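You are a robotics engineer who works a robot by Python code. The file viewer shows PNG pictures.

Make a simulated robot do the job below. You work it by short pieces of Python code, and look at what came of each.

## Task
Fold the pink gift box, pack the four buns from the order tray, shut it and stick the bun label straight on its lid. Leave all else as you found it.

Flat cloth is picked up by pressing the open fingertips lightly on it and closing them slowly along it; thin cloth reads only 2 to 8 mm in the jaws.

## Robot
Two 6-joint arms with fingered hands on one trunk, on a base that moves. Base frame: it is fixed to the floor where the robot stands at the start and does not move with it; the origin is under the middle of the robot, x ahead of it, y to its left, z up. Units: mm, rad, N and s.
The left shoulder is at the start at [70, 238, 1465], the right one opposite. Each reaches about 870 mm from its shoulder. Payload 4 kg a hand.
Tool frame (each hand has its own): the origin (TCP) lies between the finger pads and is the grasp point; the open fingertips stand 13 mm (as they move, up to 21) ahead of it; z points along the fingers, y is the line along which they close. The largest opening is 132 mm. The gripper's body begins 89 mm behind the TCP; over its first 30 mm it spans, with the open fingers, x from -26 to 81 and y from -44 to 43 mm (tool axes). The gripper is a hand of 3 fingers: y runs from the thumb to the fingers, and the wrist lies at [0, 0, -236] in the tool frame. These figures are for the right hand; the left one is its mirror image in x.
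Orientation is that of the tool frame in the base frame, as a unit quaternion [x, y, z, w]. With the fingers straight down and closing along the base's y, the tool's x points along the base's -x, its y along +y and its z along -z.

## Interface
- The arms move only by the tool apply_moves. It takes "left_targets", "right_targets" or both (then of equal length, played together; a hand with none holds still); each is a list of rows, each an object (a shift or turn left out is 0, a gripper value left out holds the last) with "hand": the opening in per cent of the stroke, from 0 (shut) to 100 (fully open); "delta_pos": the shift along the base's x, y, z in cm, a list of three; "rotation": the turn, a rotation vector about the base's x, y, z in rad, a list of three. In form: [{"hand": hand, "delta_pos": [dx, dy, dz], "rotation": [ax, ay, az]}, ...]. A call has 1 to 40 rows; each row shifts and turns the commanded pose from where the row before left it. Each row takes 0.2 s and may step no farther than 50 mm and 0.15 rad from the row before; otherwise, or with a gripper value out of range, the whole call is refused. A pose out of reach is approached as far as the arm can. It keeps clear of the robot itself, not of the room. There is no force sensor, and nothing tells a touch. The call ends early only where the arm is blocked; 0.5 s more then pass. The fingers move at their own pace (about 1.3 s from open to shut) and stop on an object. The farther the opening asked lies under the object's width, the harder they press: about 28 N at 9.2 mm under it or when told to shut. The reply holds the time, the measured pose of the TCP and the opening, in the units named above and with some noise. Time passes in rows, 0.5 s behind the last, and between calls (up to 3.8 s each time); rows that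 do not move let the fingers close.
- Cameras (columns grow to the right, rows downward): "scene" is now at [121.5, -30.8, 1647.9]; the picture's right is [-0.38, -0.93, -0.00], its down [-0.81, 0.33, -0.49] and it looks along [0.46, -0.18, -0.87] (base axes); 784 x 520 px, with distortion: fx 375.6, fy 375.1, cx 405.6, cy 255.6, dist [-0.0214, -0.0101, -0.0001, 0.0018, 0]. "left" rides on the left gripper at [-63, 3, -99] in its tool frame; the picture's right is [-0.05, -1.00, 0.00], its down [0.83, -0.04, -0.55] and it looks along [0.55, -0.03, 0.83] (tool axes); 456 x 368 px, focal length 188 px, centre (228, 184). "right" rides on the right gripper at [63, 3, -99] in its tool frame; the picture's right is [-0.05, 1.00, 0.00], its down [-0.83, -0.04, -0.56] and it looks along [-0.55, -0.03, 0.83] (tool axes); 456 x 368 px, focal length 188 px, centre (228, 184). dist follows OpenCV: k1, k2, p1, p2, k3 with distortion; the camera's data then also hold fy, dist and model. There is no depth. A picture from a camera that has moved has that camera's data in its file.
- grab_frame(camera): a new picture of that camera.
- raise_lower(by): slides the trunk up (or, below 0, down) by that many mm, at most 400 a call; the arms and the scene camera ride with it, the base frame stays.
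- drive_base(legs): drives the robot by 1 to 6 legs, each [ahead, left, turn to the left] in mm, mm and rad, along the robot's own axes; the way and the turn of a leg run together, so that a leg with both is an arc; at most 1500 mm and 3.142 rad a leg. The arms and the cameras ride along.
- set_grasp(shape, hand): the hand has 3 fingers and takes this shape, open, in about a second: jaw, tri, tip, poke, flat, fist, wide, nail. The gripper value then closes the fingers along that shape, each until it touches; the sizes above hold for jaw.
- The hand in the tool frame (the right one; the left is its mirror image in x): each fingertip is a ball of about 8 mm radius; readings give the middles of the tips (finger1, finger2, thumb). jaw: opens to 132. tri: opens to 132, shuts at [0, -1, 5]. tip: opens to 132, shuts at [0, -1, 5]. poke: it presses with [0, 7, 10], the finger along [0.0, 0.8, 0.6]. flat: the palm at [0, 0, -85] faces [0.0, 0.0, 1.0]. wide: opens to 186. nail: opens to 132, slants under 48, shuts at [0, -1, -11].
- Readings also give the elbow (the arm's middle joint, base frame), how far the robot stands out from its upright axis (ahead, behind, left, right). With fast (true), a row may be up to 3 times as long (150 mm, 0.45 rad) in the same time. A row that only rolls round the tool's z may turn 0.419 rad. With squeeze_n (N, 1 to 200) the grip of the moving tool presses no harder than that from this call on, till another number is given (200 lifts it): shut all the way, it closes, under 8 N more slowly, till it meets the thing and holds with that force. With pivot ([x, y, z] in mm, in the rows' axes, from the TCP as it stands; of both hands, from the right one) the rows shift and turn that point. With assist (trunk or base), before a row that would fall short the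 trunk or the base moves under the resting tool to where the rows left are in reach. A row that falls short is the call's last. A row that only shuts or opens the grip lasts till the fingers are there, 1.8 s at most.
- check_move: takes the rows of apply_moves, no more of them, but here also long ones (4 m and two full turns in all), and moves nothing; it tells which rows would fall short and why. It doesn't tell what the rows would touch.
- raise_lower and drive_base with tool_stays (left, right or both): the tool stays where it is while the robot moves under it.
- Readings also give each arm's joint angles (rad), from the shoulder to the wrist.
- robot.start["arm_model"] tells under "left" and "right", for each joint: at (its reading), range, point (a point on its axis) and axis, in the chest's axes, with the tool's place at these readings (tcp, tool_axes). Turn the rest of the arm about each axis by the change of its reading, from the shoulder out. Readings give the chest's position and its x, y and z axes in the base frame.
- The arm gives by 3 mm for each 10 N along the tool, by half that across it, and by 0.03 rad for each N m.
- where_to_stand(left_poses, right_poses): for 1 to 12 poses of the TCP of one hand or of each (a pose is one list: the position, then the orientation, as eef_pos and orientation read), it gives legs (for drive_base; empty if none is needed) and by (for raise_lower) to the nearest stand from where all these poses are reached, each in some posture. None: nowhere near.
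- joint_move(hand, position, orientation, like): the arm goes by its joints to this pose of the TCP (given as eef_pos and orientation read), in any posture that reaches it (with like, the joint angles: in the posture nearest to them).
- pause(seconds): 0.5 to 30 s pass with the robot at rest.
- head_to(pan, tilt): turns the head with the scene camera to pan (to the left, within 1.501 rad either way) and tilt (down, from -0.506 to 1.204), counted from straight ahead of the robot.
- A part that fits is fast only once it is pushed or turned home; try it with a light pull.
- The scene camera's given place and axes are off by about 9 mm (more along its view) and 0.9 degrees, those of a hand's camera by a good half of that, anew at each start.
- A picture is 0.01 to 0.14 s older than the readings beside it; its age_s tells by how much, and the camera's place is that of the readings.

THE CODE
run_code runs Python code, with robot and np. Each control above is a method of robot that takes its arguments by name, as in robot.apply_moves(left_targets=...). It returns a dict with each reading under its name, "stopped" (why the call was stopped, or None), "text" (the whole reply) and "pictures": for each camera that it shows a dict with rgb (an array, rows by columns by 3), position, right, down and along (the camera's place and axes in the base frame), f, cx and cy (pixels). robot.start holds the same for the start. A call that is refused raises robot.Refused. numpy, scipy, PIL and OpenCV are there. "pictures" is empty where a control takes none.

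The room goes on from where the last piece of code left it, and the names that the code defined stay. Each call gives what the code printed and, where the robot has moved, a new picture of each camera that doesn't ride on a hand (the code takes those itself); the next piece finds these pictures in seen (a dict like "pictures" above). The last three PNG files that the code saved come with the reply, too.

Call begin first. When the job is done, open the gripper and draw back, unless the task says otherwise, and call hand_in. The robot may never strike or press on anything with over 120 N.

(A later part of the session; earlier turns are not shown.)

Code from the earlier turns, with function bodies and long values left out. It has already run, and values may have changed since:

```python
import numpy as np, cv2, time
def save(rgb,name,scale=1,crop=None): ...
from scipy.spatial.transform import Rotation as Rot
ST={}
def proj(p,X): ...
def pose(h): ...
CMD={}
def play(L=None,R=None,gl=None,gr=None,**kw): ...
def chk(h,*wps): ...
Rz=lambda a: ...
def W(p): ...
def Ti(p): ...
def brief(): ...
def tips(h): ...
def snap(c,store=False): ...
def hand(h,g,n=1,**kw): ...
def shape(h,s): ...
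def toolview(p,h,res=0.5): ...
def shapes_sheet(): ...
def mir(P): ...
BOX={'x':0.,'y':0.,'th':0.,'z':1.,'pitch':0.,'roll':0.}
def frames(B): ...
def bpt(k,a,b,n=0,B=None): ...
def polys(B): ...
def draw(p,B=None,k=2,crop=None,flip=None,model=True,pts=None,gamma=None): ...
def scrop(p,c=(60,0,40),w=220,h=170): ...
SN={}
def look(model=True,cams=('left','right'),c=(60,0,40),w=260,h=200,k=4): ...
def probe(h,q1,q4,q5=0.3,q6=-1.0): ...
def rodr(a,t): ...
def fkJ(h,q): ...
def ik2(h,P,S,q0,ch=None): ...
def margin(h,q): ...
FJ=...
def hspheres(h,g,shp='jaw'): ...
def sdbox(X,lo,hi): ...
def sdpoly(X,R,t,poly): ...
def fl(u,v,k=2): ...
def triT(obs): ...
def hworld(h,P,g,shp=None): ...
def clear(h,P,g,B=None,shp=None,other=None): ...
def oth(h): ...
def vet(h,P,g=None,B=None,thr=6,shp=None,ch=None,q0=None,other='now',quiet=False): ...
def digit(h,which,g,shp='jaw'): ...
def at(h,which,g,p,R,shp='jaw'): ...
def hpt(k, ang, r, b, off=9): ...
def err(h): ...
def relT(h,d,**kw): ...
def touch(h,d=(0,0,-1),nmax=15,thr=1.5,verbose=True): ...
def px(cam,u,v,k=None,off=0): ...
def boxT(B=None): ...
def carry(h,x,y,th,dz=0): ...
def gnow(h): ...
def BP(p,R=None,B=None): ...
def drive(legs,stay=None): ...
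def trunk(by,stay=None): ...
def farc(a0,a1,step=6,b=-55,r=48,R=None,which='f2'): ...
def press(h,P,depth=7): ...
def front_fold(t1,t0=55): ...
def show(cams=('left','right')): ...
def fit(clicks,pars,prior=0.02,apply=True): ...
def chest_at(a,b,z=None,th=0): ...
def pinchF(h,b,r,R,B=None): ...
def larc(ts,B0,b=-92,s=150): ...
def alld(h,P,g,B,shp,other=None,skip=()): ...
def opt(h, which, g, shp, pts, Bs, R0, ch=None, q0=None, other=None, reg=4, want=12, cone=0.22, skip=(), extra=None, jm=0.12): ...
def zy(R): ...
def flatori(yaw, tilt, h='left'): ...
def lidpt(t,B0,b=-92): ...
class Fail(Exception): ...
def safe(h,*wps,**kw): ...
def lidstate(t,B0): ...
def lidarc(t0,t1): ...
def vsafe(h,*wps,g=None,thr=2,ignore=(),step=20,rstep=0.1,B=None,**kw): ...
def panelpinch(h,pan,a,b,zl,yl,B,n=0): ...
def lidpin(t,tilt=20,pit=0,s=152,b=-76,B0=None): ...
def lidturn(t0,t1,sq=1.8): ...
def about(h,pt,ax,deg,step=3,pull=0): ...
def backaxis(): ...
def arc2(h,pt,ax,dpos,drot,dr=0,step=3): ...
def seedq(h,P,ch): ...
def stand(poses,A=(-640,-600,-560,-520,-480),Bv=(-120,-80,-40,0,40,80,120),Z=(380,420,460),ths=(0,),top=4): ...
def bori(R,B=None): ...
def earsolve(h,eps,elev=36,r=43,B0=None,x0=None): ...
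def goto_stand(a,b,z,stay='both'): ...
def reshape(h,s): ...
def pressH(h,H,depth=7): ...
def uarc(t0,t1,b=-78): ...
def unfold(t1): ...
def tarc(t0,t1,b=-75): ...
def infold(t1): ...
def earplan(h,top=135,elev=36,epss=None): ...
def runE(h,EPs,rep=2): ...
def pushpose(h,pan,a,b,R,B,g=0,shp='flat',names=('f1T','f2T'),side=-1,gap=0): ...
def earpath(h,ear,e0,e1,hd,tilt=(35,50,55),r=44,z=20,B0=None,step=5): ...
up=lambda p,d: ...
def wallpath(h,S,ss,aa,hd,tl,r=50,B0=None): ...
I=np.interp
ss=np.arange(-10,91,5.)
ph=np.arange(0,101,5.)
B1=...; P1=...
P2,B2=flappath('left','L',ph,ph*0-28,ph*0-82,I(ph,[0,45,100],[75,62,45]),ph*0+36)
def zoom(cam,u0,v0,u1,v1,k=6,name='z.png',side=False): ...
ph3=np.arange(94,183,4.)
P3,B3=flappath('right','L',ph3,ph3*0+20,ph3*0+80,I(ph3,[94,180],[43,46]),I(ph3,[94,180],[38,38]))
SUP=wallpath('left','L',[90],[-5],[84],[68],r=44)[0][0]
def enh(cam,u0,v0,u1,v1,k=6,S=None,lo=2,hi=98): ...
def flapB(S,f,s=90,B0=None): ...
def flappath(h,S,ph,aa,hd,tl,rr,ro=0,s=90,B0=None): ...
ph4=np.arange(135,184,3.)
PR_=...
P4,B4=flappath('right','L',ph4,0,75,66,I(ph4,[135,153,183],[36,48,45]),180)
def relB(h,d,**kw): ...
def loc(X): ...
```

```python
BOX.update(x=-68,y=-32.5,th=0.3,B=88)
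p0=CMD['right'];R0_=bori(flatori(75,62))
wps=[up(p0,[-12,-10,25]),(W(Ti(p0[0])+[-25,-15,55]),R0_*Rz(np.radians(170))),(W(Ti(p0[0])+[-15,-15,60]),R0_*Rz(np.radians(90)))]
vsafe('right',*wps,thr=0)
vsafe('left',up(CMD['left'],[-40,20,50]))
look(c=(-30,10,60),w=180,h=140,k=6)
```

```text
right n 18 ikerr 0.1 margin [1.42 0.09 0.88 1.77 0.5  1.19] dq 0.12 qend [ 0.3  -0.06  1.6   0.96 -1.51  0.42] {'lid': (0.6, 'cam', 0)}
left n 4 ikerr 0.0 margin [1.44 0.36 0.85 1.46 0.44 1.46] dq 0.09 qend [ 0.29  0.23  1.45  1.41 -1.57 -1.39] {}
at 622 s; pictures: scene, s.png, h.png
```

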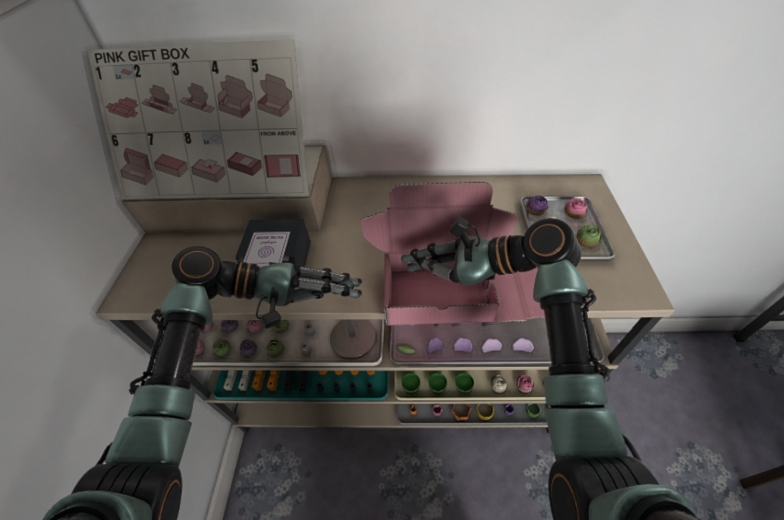

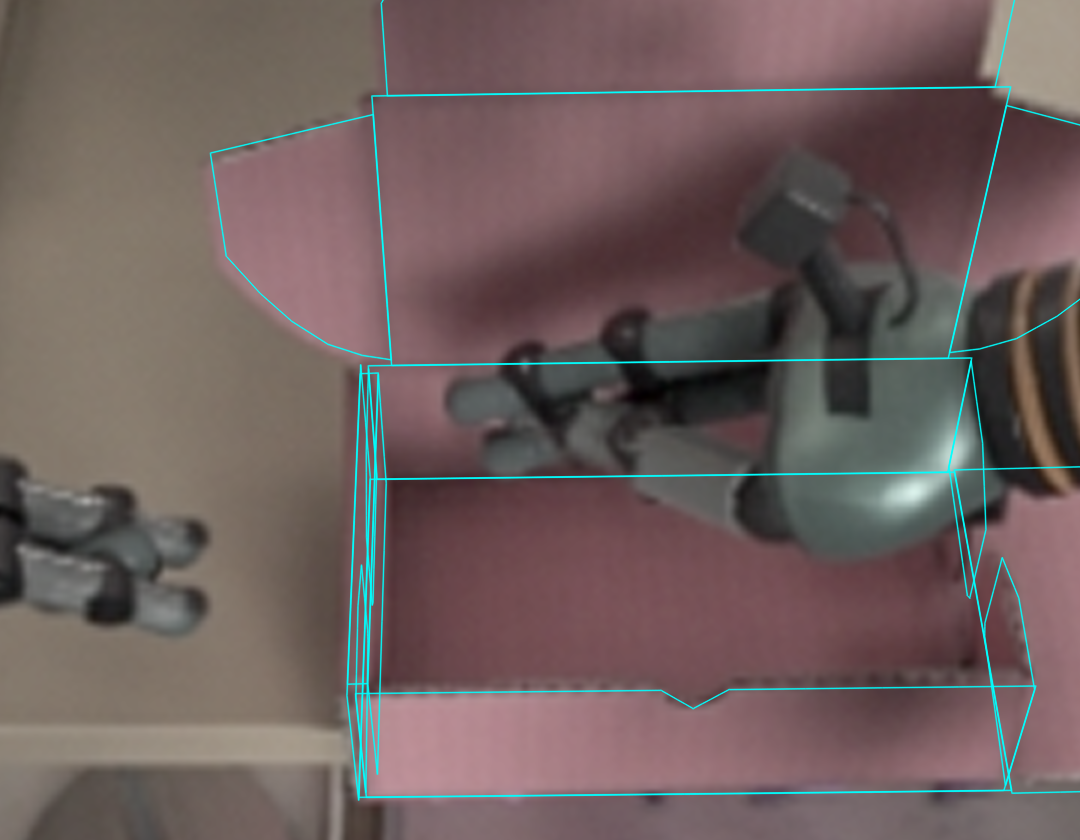

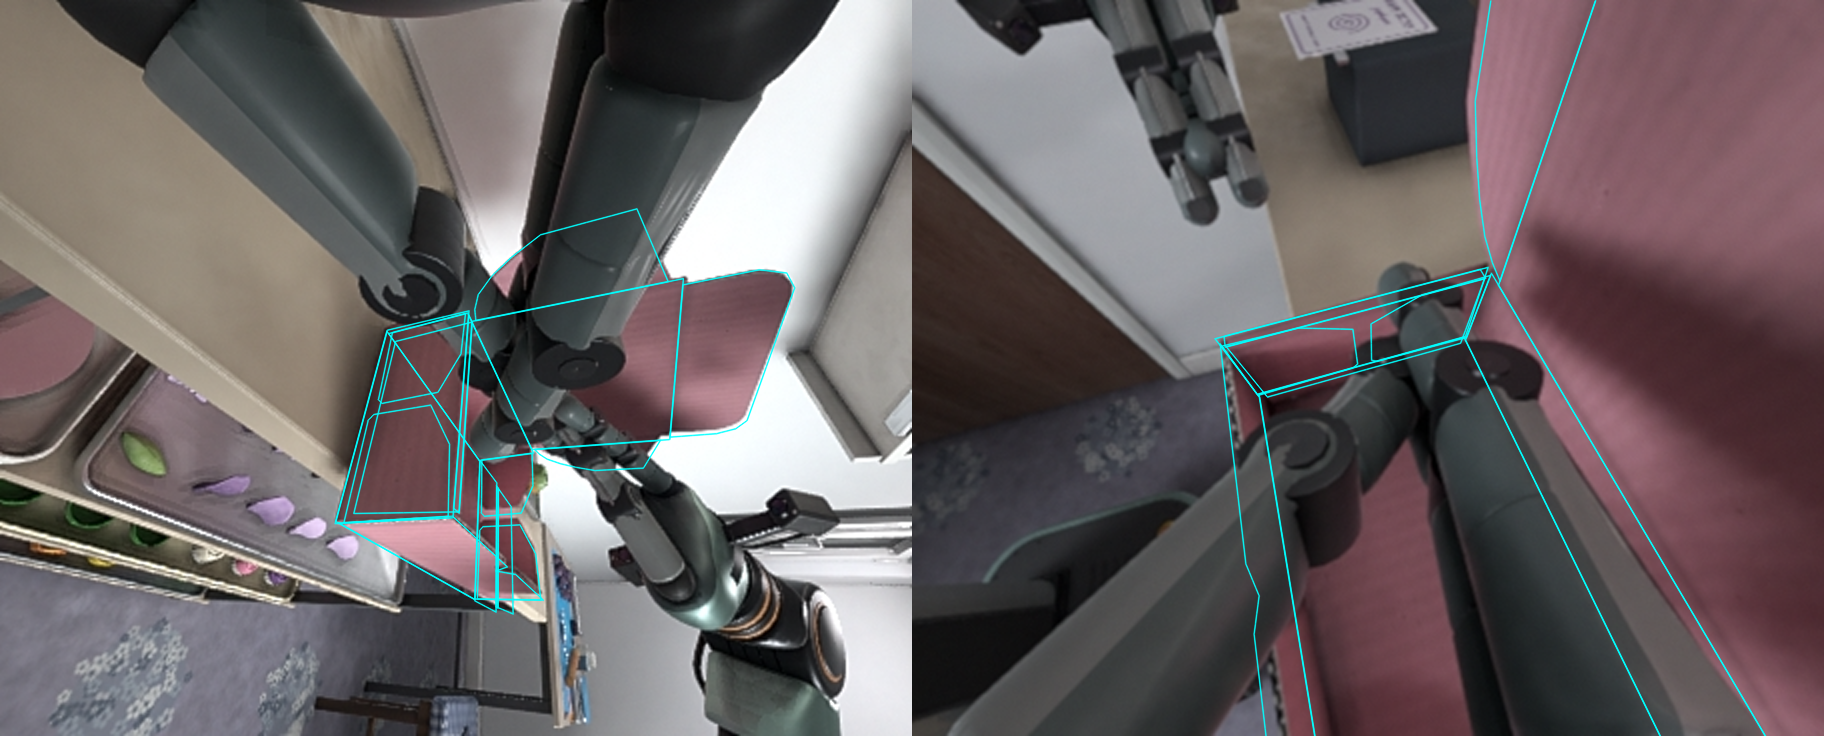

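```python
vsafe('right',(W(BP([-15,-15,75])),bori(flatori(80,48))*Rz(np.radians(90))))
look(c=(-30,10,60),w=180,h=140,k=6)
uv=proj(SN['right'],W(np.array([bpt('base',a,97) for a in(-64,64)])));print(uv)
c=uv.mean(0);cr=(int(c[0]-110),max(0,int(c[1]-70)),int(c[0]+110),int(c[1]+45))
im=draw(SN['right'],k=6,crop=cr,model=False);save(np.clip(im*1.7,0,255).astype(np.uint8),'z.png')
```

```text
right n 4 ikerr 0.0 margin [1.48 0.13 0.93 1.92 0.33 2.59] dq 0.04 qend [ 0.39  0.04  1.53  0.86 -1.67  0.37] {}
[[159.57 108.6 ]
 [273.95  84.68]]
at 623 s; pictures: scene, s.png, h.png, z.png
```

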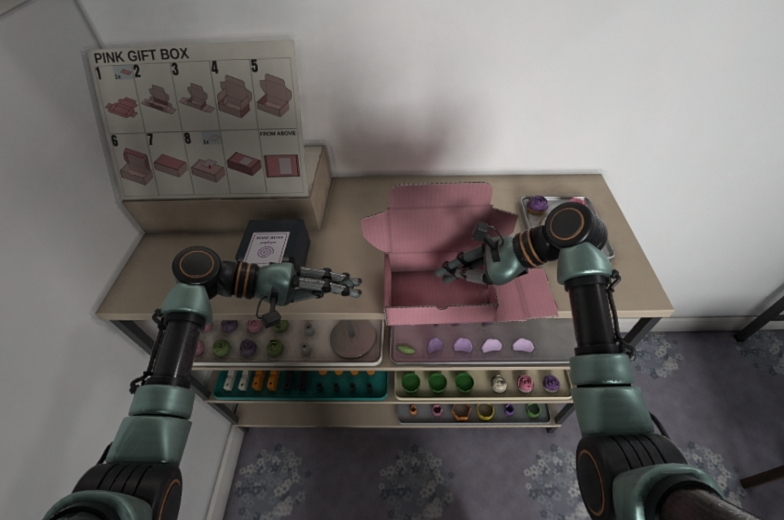

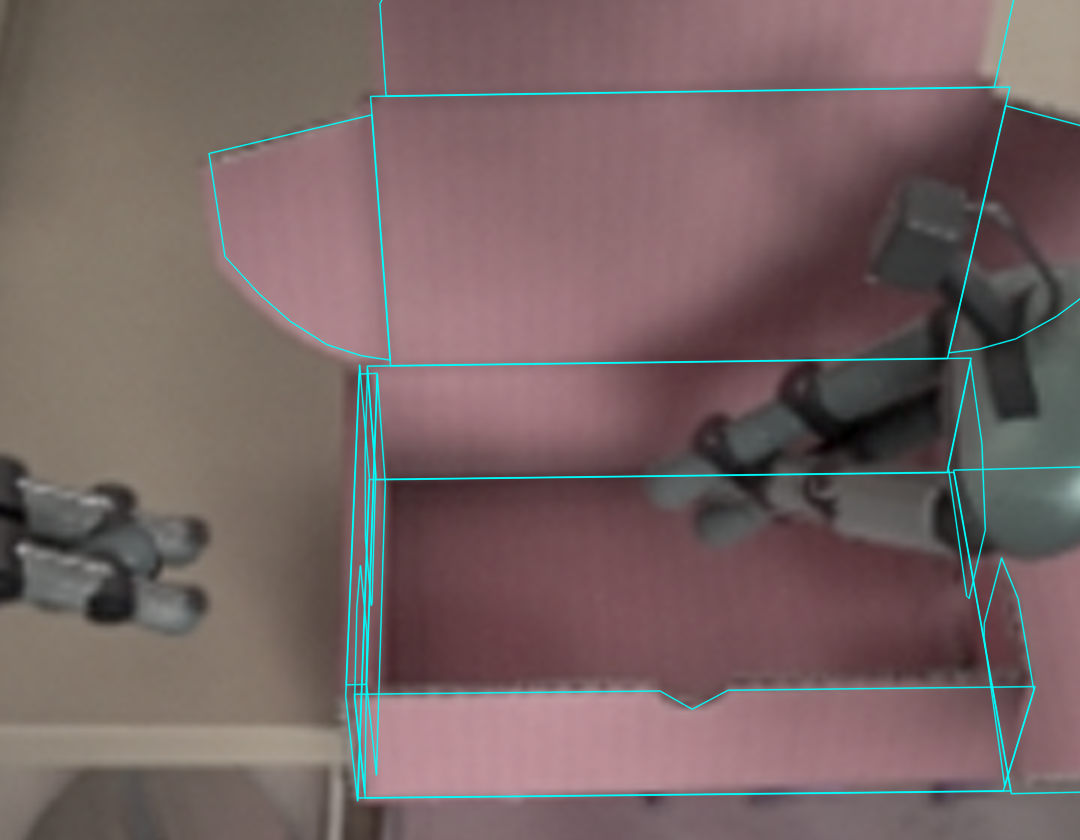

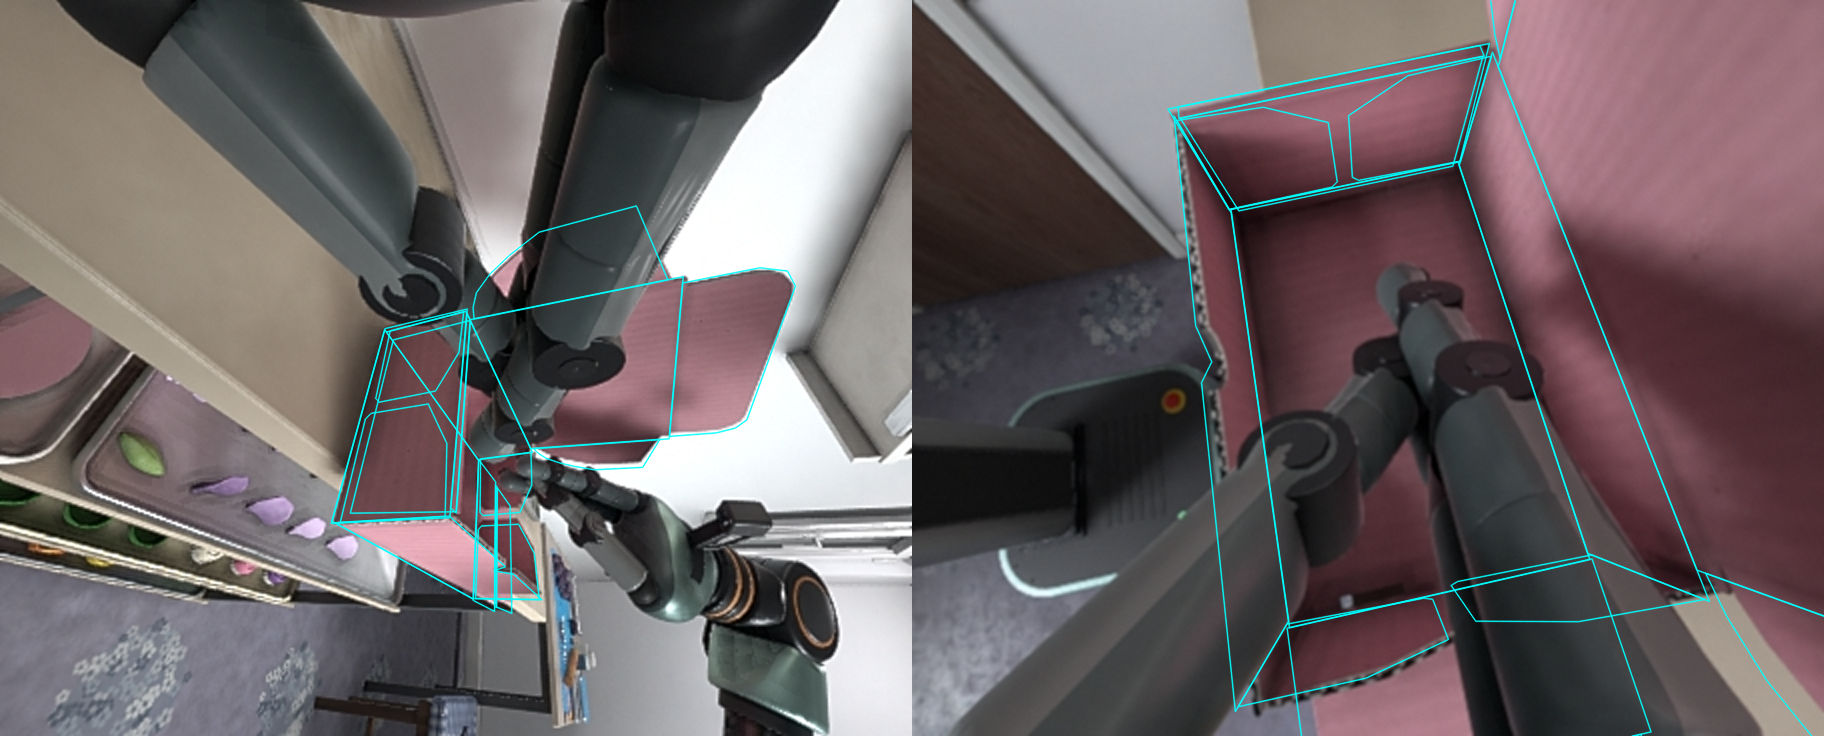

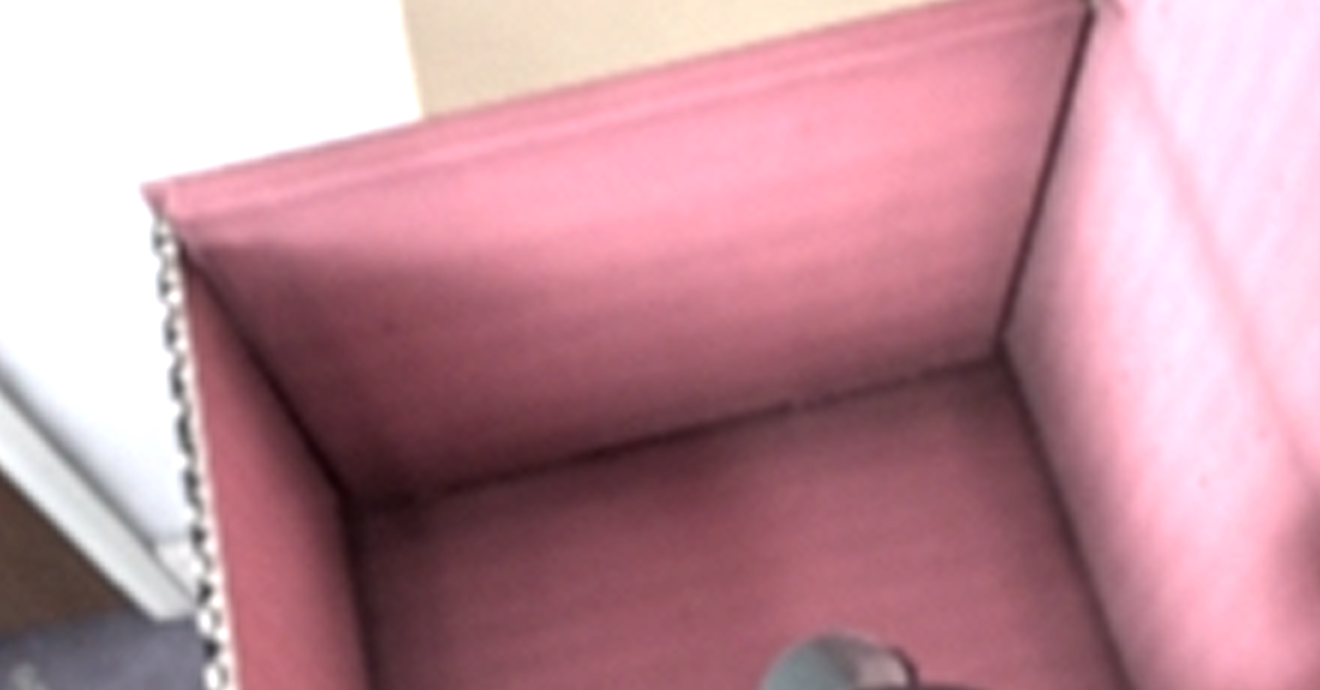

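```python
fit([('scene','F',-113,0,690,706),('scene','F',-123,-100.3,1026,676),('scene','wL',224,142,205,163),('scene','lid',246.5,92.5,361,95),('scene','base',-64,-102.7,1005,782),('right','sL',-65,163,1170,107),('right','sL',65,163,1488,40),('right','F',-123,-100.3,1256,712),('left','base',-64,102.7,337,524),('left','F',-123,-100.3,541,596)],['x','y','th','B','F','sL'])
print(np.round(ST['right_fingertips'],1),np.round(ST['left_fingertips'],1),FJ['flat'])
HL=at('left','ff',0,BP([8,-25,9]),bori(flatori(-84,34)),'flat')
print({k:(round(v[0]),v[1]) for k,v in clear('left',HL,0,shp='flat').items() if v[0]<18})
def rightplan():
    global P1,B1,P2,B2,P3,B3,SUP,ph3
    P1,B1=wallpath('right','R',ss,I(ss,[-10,22,50,90],[-62,-62,-40,-28]),I(ss,[-10,20,50,90],[62,62,72,80]),I(ss,[-10,10,45,90],[95,95,85,75]))
    P2,B2=flappath('right','R',ph,-30,82,I(ph,[0,45,100],[75,62,45]),36)
    ph3=np.arange(94,154,4.9)
    P3,B3=flappath('left','R',ph3,I(ph3,[94,110,135],[17,15,-2]),I(ph3,[94,110,135],[-64,-66,-75]),I(ph3,[94,125],[56,66]),I(ph3,[94,135,153],[38,40,52]),-180)
    SUP=wallpath('right','R',[90],[-2],[90],[70],r=42)[0][0]
rightplan()
print(stand([('left',HL),('right',P1[0]),('right',P1[-1]),('right',P2[-1]),('right',SUP),('left',P3[0]),('left',P3[-1])],A=(-670,-640,-610,-580),Bv=(-120,-100,-80,-60,-40),Z=(400,440,480)))
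```

```text
{'x': -66.0, 'y': -32.6, 'th': 1.2, 'B': 88.6, 'F': 91.9, 'sL': 88.8} res [1.3 1.7 0.9 1.2 1.2 1.1 0.6 0.8 2.6 1.9]
[[ 11.7  16.8  15.8]
 [-11.4  17.   14.5]
 [ -0.2  23.7   1.3]] [[-12.8  18.5  15. ]
 [ 11.8  20.7  15.8]
 [  0.   27.5  -1.3]] ([0, 100], [[30, -39, 28, -4, 24.3, 16, -4, -44, 13, -14, 21, 2], [30, -39, 28, -4, 24.3, 16, -4, -44, 13, -14, 21, 2]])
{'table': (1, 'f1T'), 'base': (-1, 'f1T'), 'F': (17, 'cam'), 'sL': (10, 'palm'), 'pL': (6, 'palm'), 'iL': (6, 'palm')}
[(0.12, -670, -100, 400, 0), (0.09, -670, -120, 400, 0), (0.04, -640, -100, 440, 0), (0.03, -640, -100, 400, 0)]
at 623 s; pictures: none, as the robot has not moved
```

```python
HL=at('left','ff',0,BP([8,-32,9]),bori(flatori(-84,33)),'flat')
for cs in ((-640,-90,438),(-660,-100,410)):
    ch=chest_at(*cs);print(cs)
    qr=seedq('right',P1[0],ch);ql=seedq('left',HL,ch)
    vet('left',[HL],0,ch=ch,q0=ql,other=None,thr=12)
    oL=hworld('left',HL,0,'flat')
    vet('right',P1,0,B=B1,ch=ch,q0=qr,other=[oL],thr=12)
    vet('right',P2,0,B=B2,ch=ch,q0=seedq('right',P2[0],ch),other=[oL],thr=12)
    q=np.array(ql);q[6]+=3.1
    vet('left',P3,0,B=B3,ch=ch,q0=q,other=[hworld('right',P2[-1],0,'flat')]*3+[hworld('right',SUP,0,'flat')],thr=14)
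    vet('right',[SUP],0,B=B3[0],ch=ch,q0=seedq('right',SUP,ch),other=None,thr=12)
```

```text
(-640, -90, 438)
left n 1 ikerr 0.0 margin [1.66 0.11 0.9  2.41 0.36 1.68] dq 0 qend [ 0.51 -0.13  1.25  0.45 -1.64 -1.33] {'table': (1.0, 'f1T', 0), 'base': (-1.3, 'f1T', 0)}
right n 21 ikerr 0.2 margin [1.25 0.29 0.44 0.85 0.55 0.81] dq 0.07 qend [ 0.34  0.14  1.14  1.45 -1.46 -1.63] {'table': (1.4, 'f2T', 3), 'sR': (-0.0, 'f1T', 10), 'pR': (-0.4, 'f2D', 2), 'iR': (-0.9, 'f2D', 2), 'eFR': (1.6, 'f1T', 20)}
right n 21 ikerr 0.2 margin [1.49 0.07 0.95 1.41 0.29 1.52] dq 0.04 qend [ 0.39 -0.1   1.51  0.69 -1.72 -1.25] {'iR': (-0.0, 'f1T', 16), 'pR': (8.3, 'thM', 20), 'sR': (11.7, 'thM', 20)}
left n 13 ikerr 0.2 margin [ 1.45 -0.01  0.92  1.83  0.59  0.87] dq 0.06 qend [ 0.32 -0.08  1.35  1.03 -1.34  1.79] {'lid': (2.2, 'cam', 0), 'iR': (-0.0, 'f2T', 10), 'other': (4.5, 'f2D', 2), 'F': (6.9, 'palm', 12), 'table': (12.4, 'f1T', 12), 'base': (10.0, 'f2T', 12)}
right n 1 ikerr 0.0 margin [1.78 0.37 0.38 1.56 0.41 1.2 ] dq 0 qend [ 0.63  0.11  0.73  1.3  -1.6  -1.8 ] {'eFR': (0.7, 'f1T', 0), 'eBR': (4.3, 'f2T', 0), 'sR': (0.0, 'f1T', 0), 'pR': (11.4, 'f2T', 0)}
(-660, -100, 410)
left n 1 ikerr 0.0 margin [1.74 0.17 0.86 2.38 0.33 1.7 ] dq 0 qend [ 0.59 -0.1   1.21  0.48 -1.68 -1.31] {'table': (1.0, 'f1T', 0), 'base': (-1.3, 'f1T', 0)}
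right n 21 ikerr 0.2 margin [1.27 0.28 0.56 0.89 0.54 0.91] dq 0.06 qend [ 0.39  0.12  1.15  1.43 -1.47 -1.56] {'table': (1.4, 'f2T', 3), 'sR': (-0.0, 'f1T', 10), 'pR': (-0.4, 'f2D', 2), 'iR': (-0.9, 'f2D', 2), 'eFR': (1.6, 'f1T', 20)}
right n 21 ikerr 0.2 margin [1.56 0.08 0.94 1.43 0.26 1.58] dq 0.04 qend [ 0.47 -0.12  1.47  0.68 -1.74 -1.21] {'iR': (-0.0, 'f1T', 16), 'pR': (8.3, 'thM', 20), 'sR': (11.7, 'thM', 20)}
left n 13 ikerr 0.2 margin [1.53 0.04 0.95 1.82 0.56 0.82] dq 0.06 qend [ 0.39 -0.06  1.34  1.05 -1.37  1.84] {'lid': (2.2, 'cam', 0), 'iR': (-0.0, 'f2T', 10), 'other': (4.5, 'f2D', 2), 'F': (6.9, 'palm', 12), 'table': (12.4, 'f1T', 12), 'base': (10.0, 'f2T', 12)}
right n 1 ikerr 0.1 margin [1.85 0.37 0.37 1.58 0.4  1.25] dq 0 qend [ 0.69  0.09  0.72  1.29 -1.6  -1.75] {'eFR': (0.7, 'f1T', 0), 'eBR': (4.3, 'f2T', 0), 'sR': (0.0, 'f1T', 0), 'pR': (11.4, 'f2T', 0)}
at 623 s; pictures: none, as the robot has not moved
```

```python
vsafe('right',(W([-110,-150,130]),bori(flatori(75,55))*Rz(np.radians(80))),(W([-150,-220,130]),bori(flatori(70,70))))
vsafe('left',(W([-100,110,135]),bori(flatori(-80,50))))
goto_stand(-652,-92,425)
for h in('left','right'):
    hand(h,40);hand(h,0);print(np.round(ST[h+'_fingertips'],1).tolist())
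look(c=(-30,-50,60),cams=())
```

```text
right n 20 ikerr 0.0 margin [1.14 0.26 0.75 0.91 0.33 1.65] dq 0.13 qend [-0.01  0.78  1.68  1.95 -1.21 -1.36] {}
left n 4 ikerr 0.0 margin [1.46 0.28 0.81 1.56 0.24 1.71] dq 0.12 qend [ 0.39  0.08  1.7   0.95 -1.76 -1.05] {}
chest [-652.  -89.  438.] [-146.0, -346.9, -0.085]
chest [-653.  -88.  426.]
[[-12.3, 19.0, 14.9], [11.8, 20.7, 15.8], [0.0, 27.5, -1.3]]
[[11.7, 16.8, 15.8], [-12.7, 17.3, 15.7], [-0.2, 23.7, 1.3]]
at 647 s; pictures: scene, s.png
```

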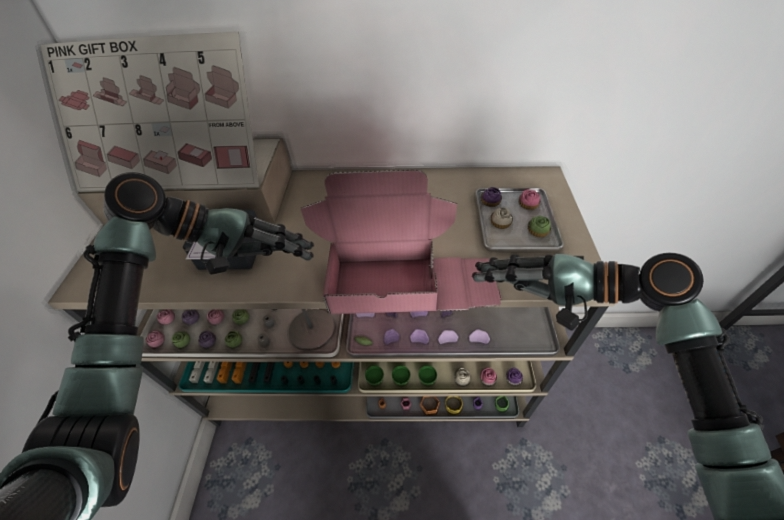

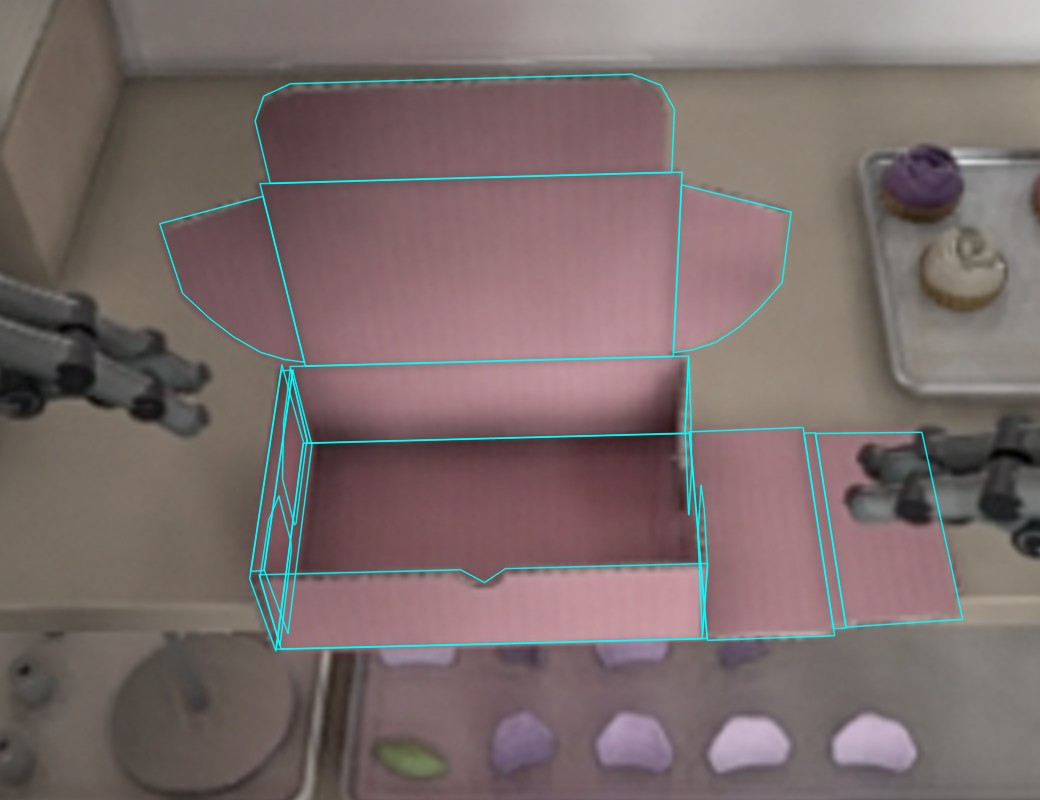

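```python
for h in('left','right'):
    try: reshape(h,'wide');reshape(h,'flat')
    except Fail as e: print(h,e)
    print(ST[h+'_shape'],np.round(ST[h+'_fingertips'],1).tolist())
vsafe('left',(W(Ti(HL[0])+[-20,50,110]),bori(flatori(-82,42))),up(HL,[-5,10,60]),up(HL,[0,0,10]))
pressH('left',HL,depth=4.5)
Rf=bori(flatori(60,65))
bs=(97,93,90,88,86.5,85.5)
PLp=[pushpose('right','lid',195,-72,Rf,dict(BOX,B=f),side=1) for f in bs]
vet('right',PLp,0,B=[dict(BOX,B=min(f,BOX['B'])) for f in bs],thr=12)
vsafe('right',up(PLp[0],[-50,-40,0]),PLp[0],step=18)
play(R=PLp[1:]);hand('right',None,2);print(err('left'),err('right'))
play(R=PLp[::-1]);relT('right',[-30,-20,0])
BOX['B']=86.5
look(c=(-30,-50,60))
```

```text
flat [[-12.2, 22.0, 15.8], [11.7, 23.7, 15.5], [-0.3, 20.8, 2.2]]
flat [[11.3, 22.0, 16.0], [-12.4, 22.0, 15.4], [0.1, 19.7, 3.3]]
left n 12 ikerr 0.0 margin [1.63 0.12 0.87 1.7  0.16 1.69] dq 0.09 qend [ 0.57 -0.14  1.22  0.45 -1.67 -1.31] {}
press [1.  1.9 4.5] [ 8.9  9.4 19.4]
right n 6 ikerr 0.1 margin [1.46 0.14 0.9  1.91 0.71 1.97] dq 0.03 qend [ 0.39 -0.02  1.51  0.95 -1.29 -1.03] {'lid': (-0.0, 'f2T', 4), 'wR': (5.6, 'f2D', 3)}
right n 9 ikerr 0.0 margin [1.25 0.14 0.68 1.44 0.7  1.94] dq 0.09 qend [ 0.31 -0.02  1.62  0.94 -1.3  -1.02] {}
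[1.06 1.99 4.52] [0.03 0.86 2.  ]
at 664 s; pictures: scene, s.png, h.png
```

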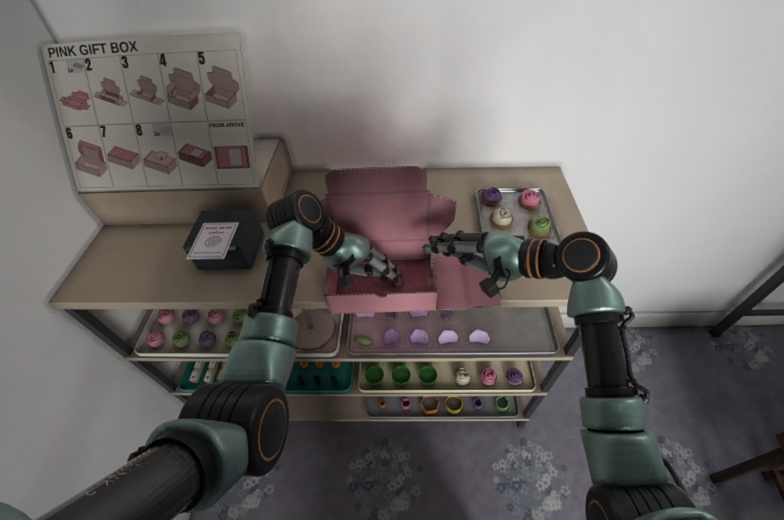

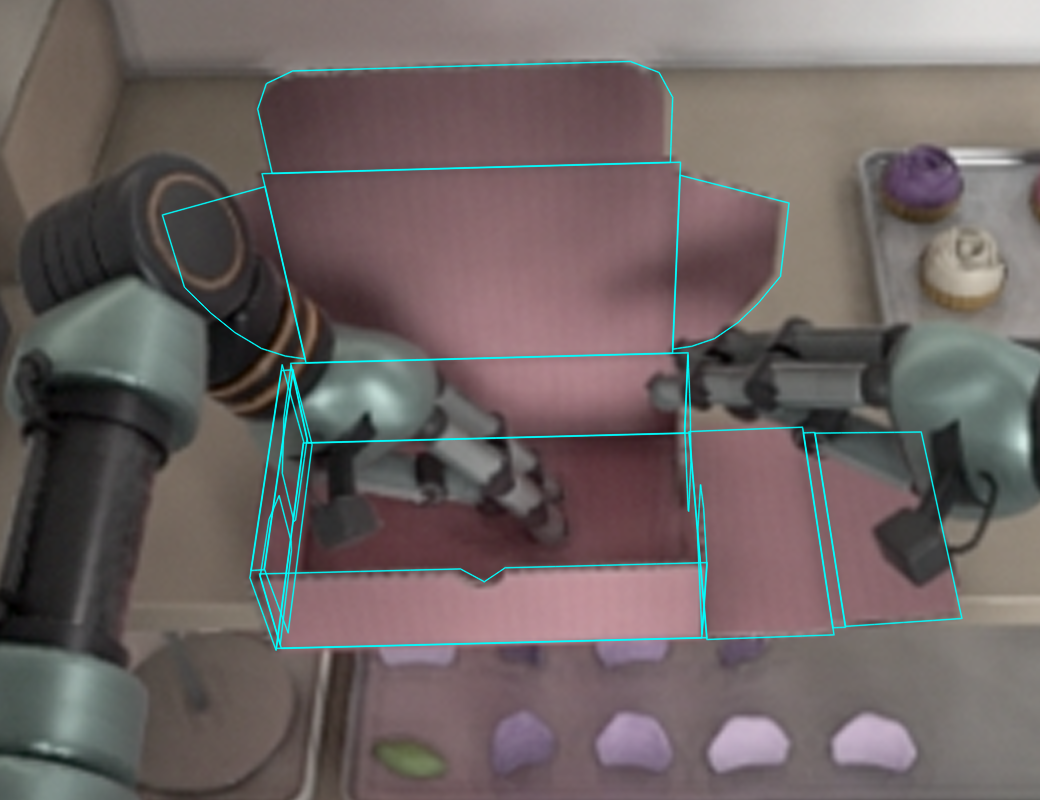

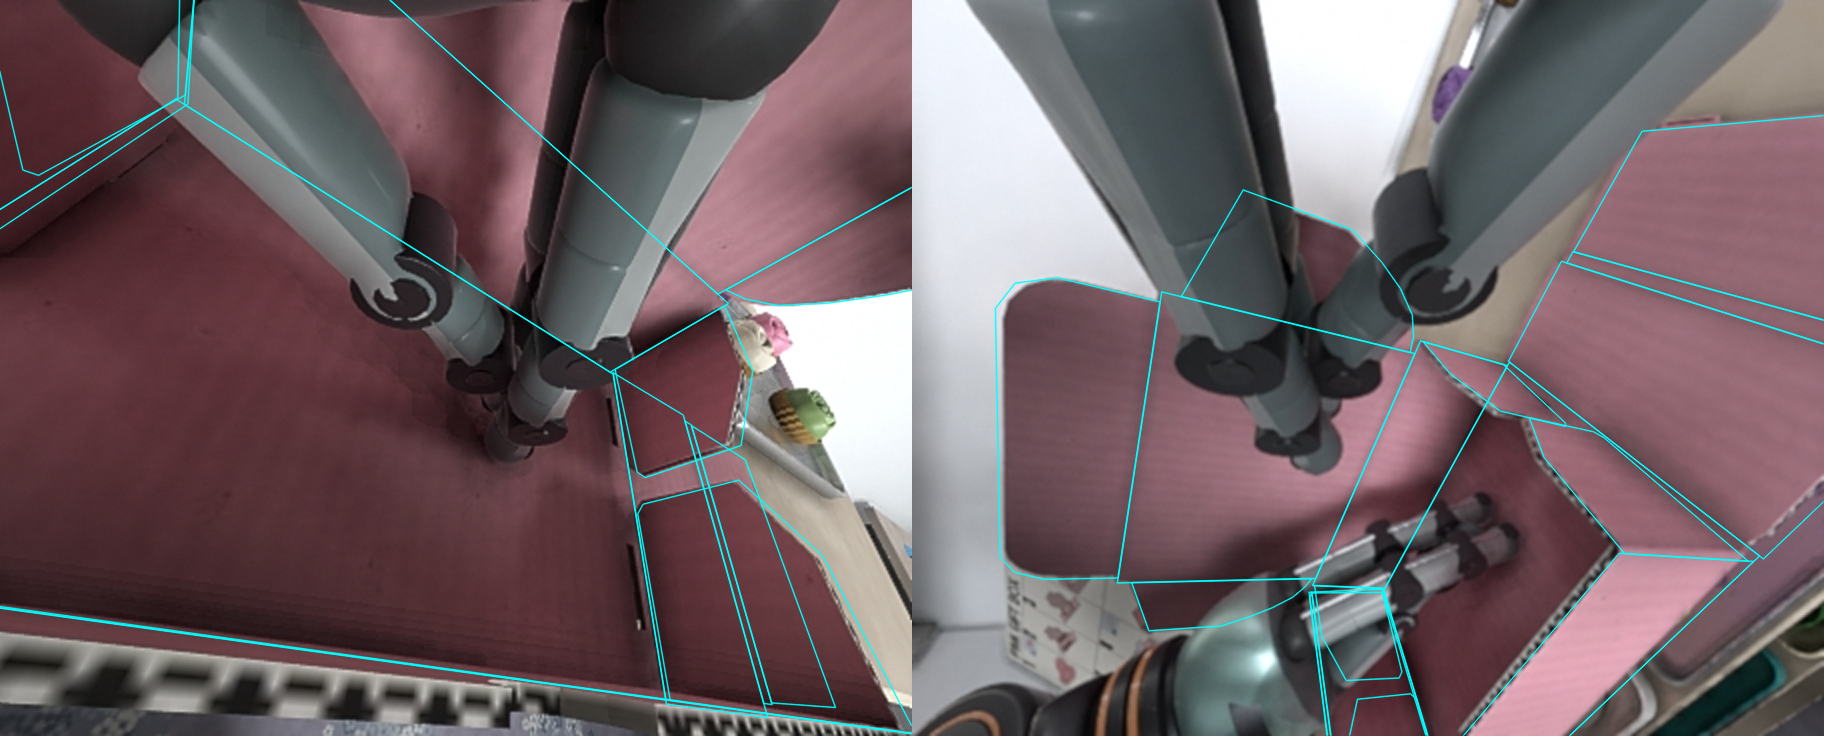

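```python
BOX['y']+=0.7
P1,B1=wallpath('right','R',ss,I(ss,[-10,22,50,90],[-66,-66,-42,-28]),I(ss,[-10,20,50,90],[62,62,72,80]),I(ss,[-10,10,45,90],[95,95,85,75]))
vet('right',P1,0,B=B1,thr=12)
print([round(clear('right',p,0,b)['table'][0]) for p,b in zip(P1,B1)])
wps=[up(CMD['right'],[-90,-50,-20]),up(P1[0],[-65,-20,70]),up(P1[0],[-45,-10,-3]),up(P1[0],[0,0,-3])]
vsafe('right',*wps,step=20)
print(loc(tips('right')),chk('right',*P1)[:30])
play(R=P1[:6]);print(err('left'),err('right'))
play(R=P1[6:12]);print(err('left'),err('right'))
BOX['sR']=45
look(c=(-30,-50,60))
```

```text
right n 21 ikerr 0.2 margin [1.26 0.31 0.49 0.85 0.54 0.85] dq 0.07 qend [ 0.38  0.15  1.12  1.46 -1.46 -1.61] {'table': (5.4, 'f2T', 3), 'sR': (-0.0, 'f1T', 14), 'pR': (-0.4, 'f2D', 2), 'iR': (-0.4, 'f2D', 2), 'eFR': (1.6, 'f1T', 20)}
[6, 5, 5, 5, 5, 6, 8, 9, 10, 13, 16, 14, 11, 8, 7, 7, 8, 10, 11, 13, 15]
right n 19 ikerr 0.1 margin [0.97 0.23 0.46 0.79 0.69 0.84] dq 0.17 qend [ 0.2   0.15  0.81  2.01 -1.32 -2.16] {'table': (5.5, 'f2T', 18)}
[[ -76.03 -143.46  -22.76]
 [ -55.39 -155.12  -22.67]
 [ -72.6  -161.08  -23.91]] every row is in reach
right fi
[1.29 1.7  4.42] [0.47 0.55 1.4 ]
[2.92 2.46 4.92] [-1.87 -1.84  0.9 ]
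at 672 s; pictures: scene, s.png, h.png
```

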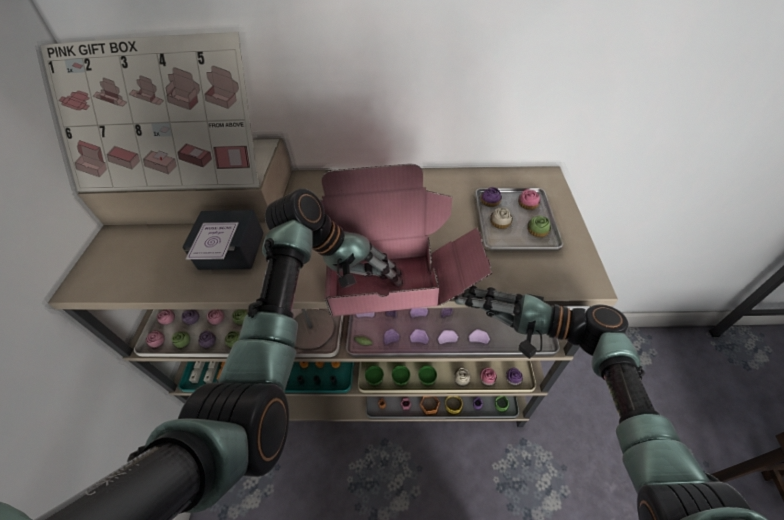

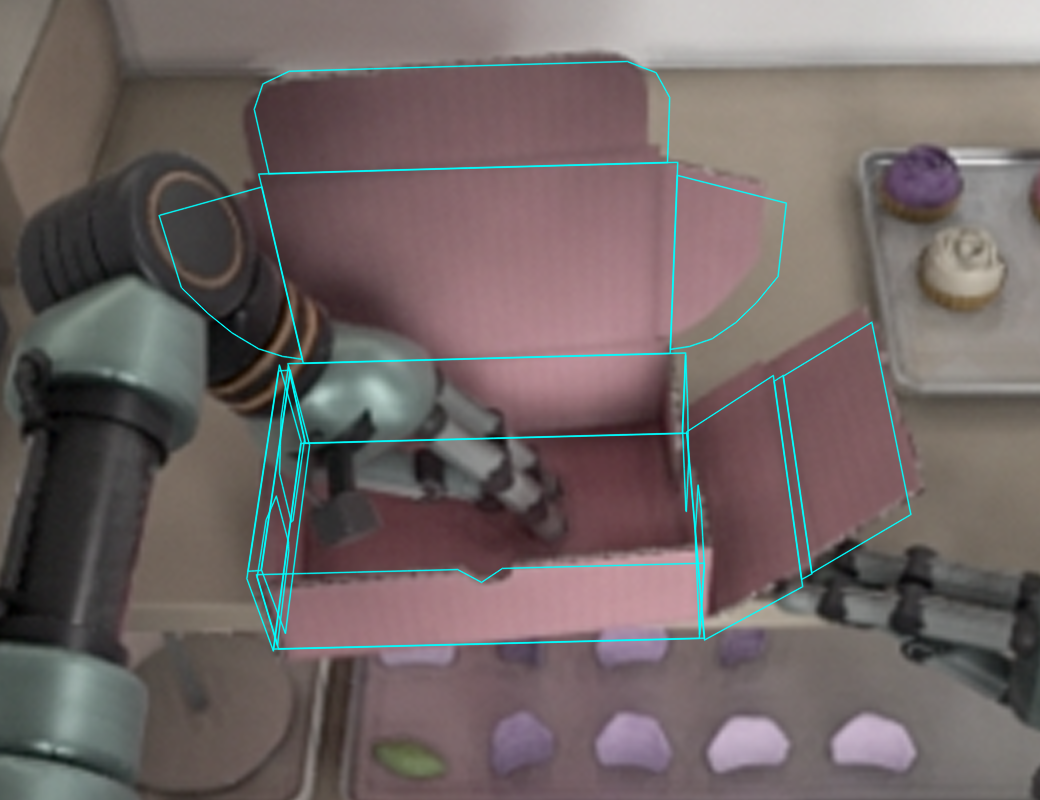

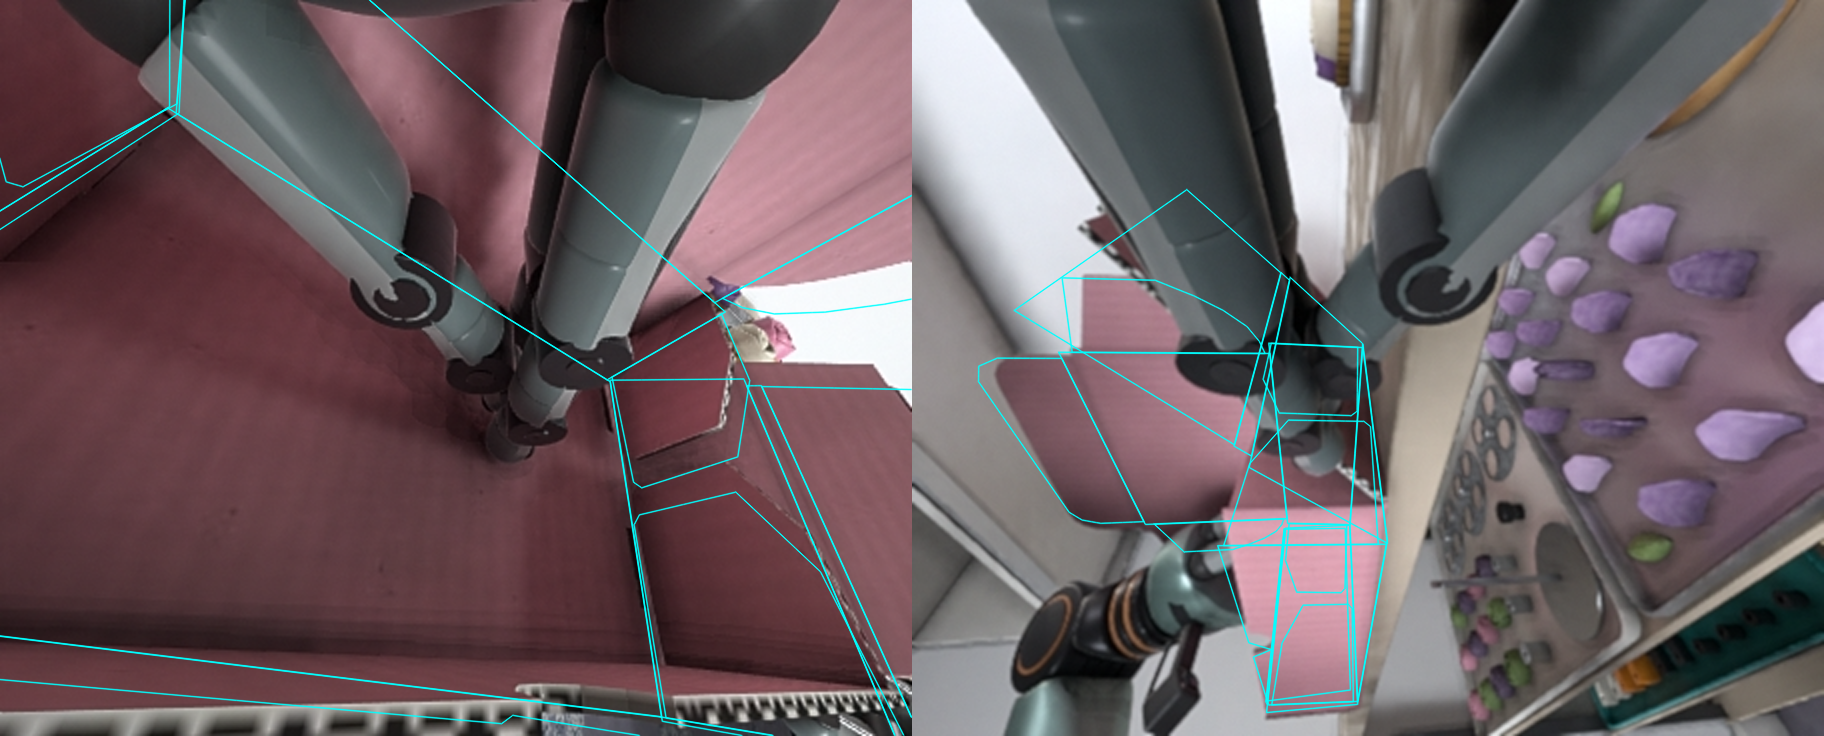

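```python
fit([('scene','F',-113,0,487,580),('scene','F',-123,-100.3,711,549),('scene','wR',224,-142,765,182),('scene','lid',246.5,-92.5,661,146),('scene','base',-64,102.7,290,660),('scene','iR',58.5,-224.8,863,309),('scene','iR',-58.5,-224.8,922,488),('right','F',-123,-100.3,1224,509),('right','base',-64,-102.7,1385,503),('right','iR',-58.5,-224.8,1080,232),('left','iR',58.5,-224.8,873,365)],['x','y','th','B','F','sR'])
print(loc(tips('right')),loc(tips('left')))
print({k:(round(v[0],1),v[1]) for k,v in clear('right',pose('right'),0).items() if v[0]<12})
print({k:(round(v[0],1),v[1]) for k,v in clear('left',pose('left'),0).items() if v[0]<12})
Rr,t=frames(BOX)['sR'];print(((tips('right')-t)@Rr).round(1))
```

```text
{'x': -63.9, 'y': -31.5, 'th': 6.1, 'B': 86.1, 'F': 91.9, 'sR': 40.4} res [1.4 1.6 0.9 0.1 1.7 1.1 0.7 0.9 0.9 0.2 2.6]
[[ -73.11 -139.16   27.3 ]
 [ -51.78 -149.51   27.37]
 [ -68.59 -156.53   28.54]] [[ -5.89 -31.61   9.14]
 [ 18.07 -30.21   9.79]
 [  5.74 -20.68  19.73]]
{'sR': (-0.4, 'f2T'), 'pR': (1.7, 'f2D'), 'iR': (3.9, 'f2D')}
{'table': (1.5, 'f1T'), 'base': (-0.8, 'f1T'), 'pL': (11.6, 'palm'), 'iL': (11.6, 'palm')}
[[ -73.2 -147.1   -4.3]
 [ -51.8 -155.   -10.9]
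 [ -68.7 -161.1  -14.6]]
at 672 s; pictures: none, as the robot has not moved
```

```python
pc=CMD['right'];f2=Ti(pc[0]+pc[1].apply(digit('right','f2',0,'flat')))
for ro in (-18,18):
    Rn=bori(flatori(74,85))*Rz(np.radians(ro));Pn=at('right','f2',0,f2+boxT()[1].apply([-2,0,0]),Rn,'flat')
    X,r_,N=hworld('right',Pn,0);print(ro,((X[[N.index('f1T'),N.index('f2T')]]-t)@Rr).round(1).tolist(),{k:(round(v[0],1),v[1]) for k,v in clear('right',Pn,0).items() if v[0]<12})
    Pm=up(Pn,boxT()[1].apply([18,0,0]));print('   ',{k:(round(v[0],1),v[1]) for k,v in clear('right',Pm,0).items() if v[0]<12})
```

```text
-18 [[-73.9, -144.8, -10.2], [-51.8, -154.0, -8.3]] {'table': (-11.7, 'palm'), 'sR': (-0.7, 'f2T'), 'pR': (1.9, 'f2D'), 'iR': (4.6, 'f2D')}
    {'table': (-29.6, 'palm'), 'sR': (-0.8, 'f2T'), 'pR': (1.9, 'f2D'), 'iR': (4.5, 'f2D')}
18 [[-73.6, -153.5, 1.8], [-51.8, -154.0, -8.3]] {'sR': (-0.7, 'f2T'), 'pR': (2.0, 'f2D'), 'iR': (4.8, 'f2D')}
    {'table': (-4.2, 'palm'), 'sR': (-8.5, 'f1D'), 'pR': (-5.9, 'f1D'), 'iR': (-4.3, 'f1D')}
at 672 s; pictures: none, as the robot has not moved
```

```python
for hd,tl,ro in ((74,72,-16),(72,70,-18),(78,70,-12),(80,68,-10)):
    Rn=bori(flatori(hd,tl))*Rz(np.radians(ro));Pn=at('right','f2',0,f2+boxT()[1].apply([-2,0,0]),Rn,'flat')
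    X,r_,N=hworld('right',Pn,0);print(hd,tl,ro,((X[[N.index('f1T'),N.index('f2T')]]-t)@Rr).round(1).tolist(),{k:(round(v[0],1),v[1]) for k,v in clear('right',Pn,0).items() if v[0]<12})
    Pm=up(Pn,boxT()[1].apply([20,0,0]));print('   ',{k:(round(v[0],1),v[1]) for k,v in clear('right',Pm,0).items() if v[0]<12})
```

```text
74 72 -16 [[-74.5, -146.5, -10.2], [-51.8, -154.0, -8.3]] {'table': (3.2, 'thP'), 'sR': (-0.7, 'f2T'), 'pR': (0.4, 'f2D'), 'iR': (1.5, 'f2D')}
    {'table': (-3.2, 'thP'), 'sR': (-0.8, 'f2T'), 'pR': (0.4, 'f2D'), 'iR': (1.5, 'f2D')}
72 70 -18 [[-74.3, -145.9, -10.6], [-51.8, -154.0, -8.3]] {'table': (7.4, 'thP'), 'sR': (-0.7, 'f2T'), 'pR': (0.1, 'f2D'), 'iR': (1.0, 'f2D')}
    {'table': (1.0, 'thP'), 'sR': (-0.8, 'f2T'), 'pR': (0.1, 'f2D'), 'iR': (1.0, 'f2D')}
78 70 -12 [[-75.1, -148.5, -9.8], [-51.8, -154.0, -8.3]] {'table': (3.0, 'thP'), 'sR': (-0.7, 'f2T'), 'pR': (0.2, 'f2D'), 'iR': (1.2, 'f2D')}
    {'table': (0.8, 'thP'), 'sR': (-0.8, 'f2T'), 'pR': (0.2, 'f2D'), 'iR': (1.1, 'f2D')}
80 68 -10 [[-75.3, -149.5, -9.6], [-51.8, -154.0, -8.3]] {'table': (5.7, 'thP'), 'sR': (-0.7, 'f2T'), 'pR': (-0.0, 'f2D'), 'iR': (0.7, 'f2D')}
    {'table': (4.9, 'thP'), 'sR': (-0.8, 'f2T'), 'pR': (-0.1, 'f2D'), 'iR': (0.7, 'f2D')}
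at 672 s; pictures: none, as the robot has not moved
```

```python
from scipy.spatial.transform import Slerp
Rn=bori(flatori(81,70))*Rz(np.radians(-12));sl=Slerp([0,1],Rot.concatenate([pc[1],Rn]))
Pa=[];Ba=[]
for x in np.linspace(0,1,8):
    B=dict(BOX,sR=41+19*x);Pa.append(at('right','f2',0,bpt('sR',-53.5,-154,-9,B),sl(x),'flat'));Ba.append(B)
for a in (-49,-44,-38,-32,-26):
    Pa.append(at('right','f2',0,bpt('sR',a,-154,-9,B),Rn,'flat'));Ba.append(B)
for x in np.linspace(0,1,7)[1:]:
    B=dict(BOX,sR=60+30*x);Pa.append(pushpose('right','sR',-37+7*x,-153,bori(flatori(81,70+4*x))*Rz(np.radians(-12*(1-x))),B));Ba.append(B)
vet('right',Pa,0,B=Ba,thr=12)
print([round(clear('right',p,0,b)['table'][0]) for p,b in zip(Pa,Ba)],chk('right',*Pa)[:30])
relT('left',[0,0,-1])
play(R=Pa[:13]);print(err('left'),err('right'))
BOX['sR']=60
look(c=(-30,-50,60))
```

```text
right n 19 ikerr 0.2 margin [1.36 0.36 0.57 1.11 0.42 1.1 ] dq 0.05 qend [ 0.52  0.15  0.92  1.42 -1.57 -1.7 ] {'sR': (0.0, 'f2T', 0), 'pR': (2.5, 'f2D', 0), 'iR': (5.1, 'f2D', 0), 'table': (7.3, 'palm', 4), 'eFR': (1.7, 'f1T', 18)}
[17, 16, 11, 8, 7, 9, 10, 14, 14, 14, 14, 14, 14, 16, 17, 17, 17, 17, 17] every row is in reach
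right fi
[ 2.16 -0.12  7.82] [ 1.35 -0.63  0.53]
at 676 s; pictures: scene, s.png, h.png
```

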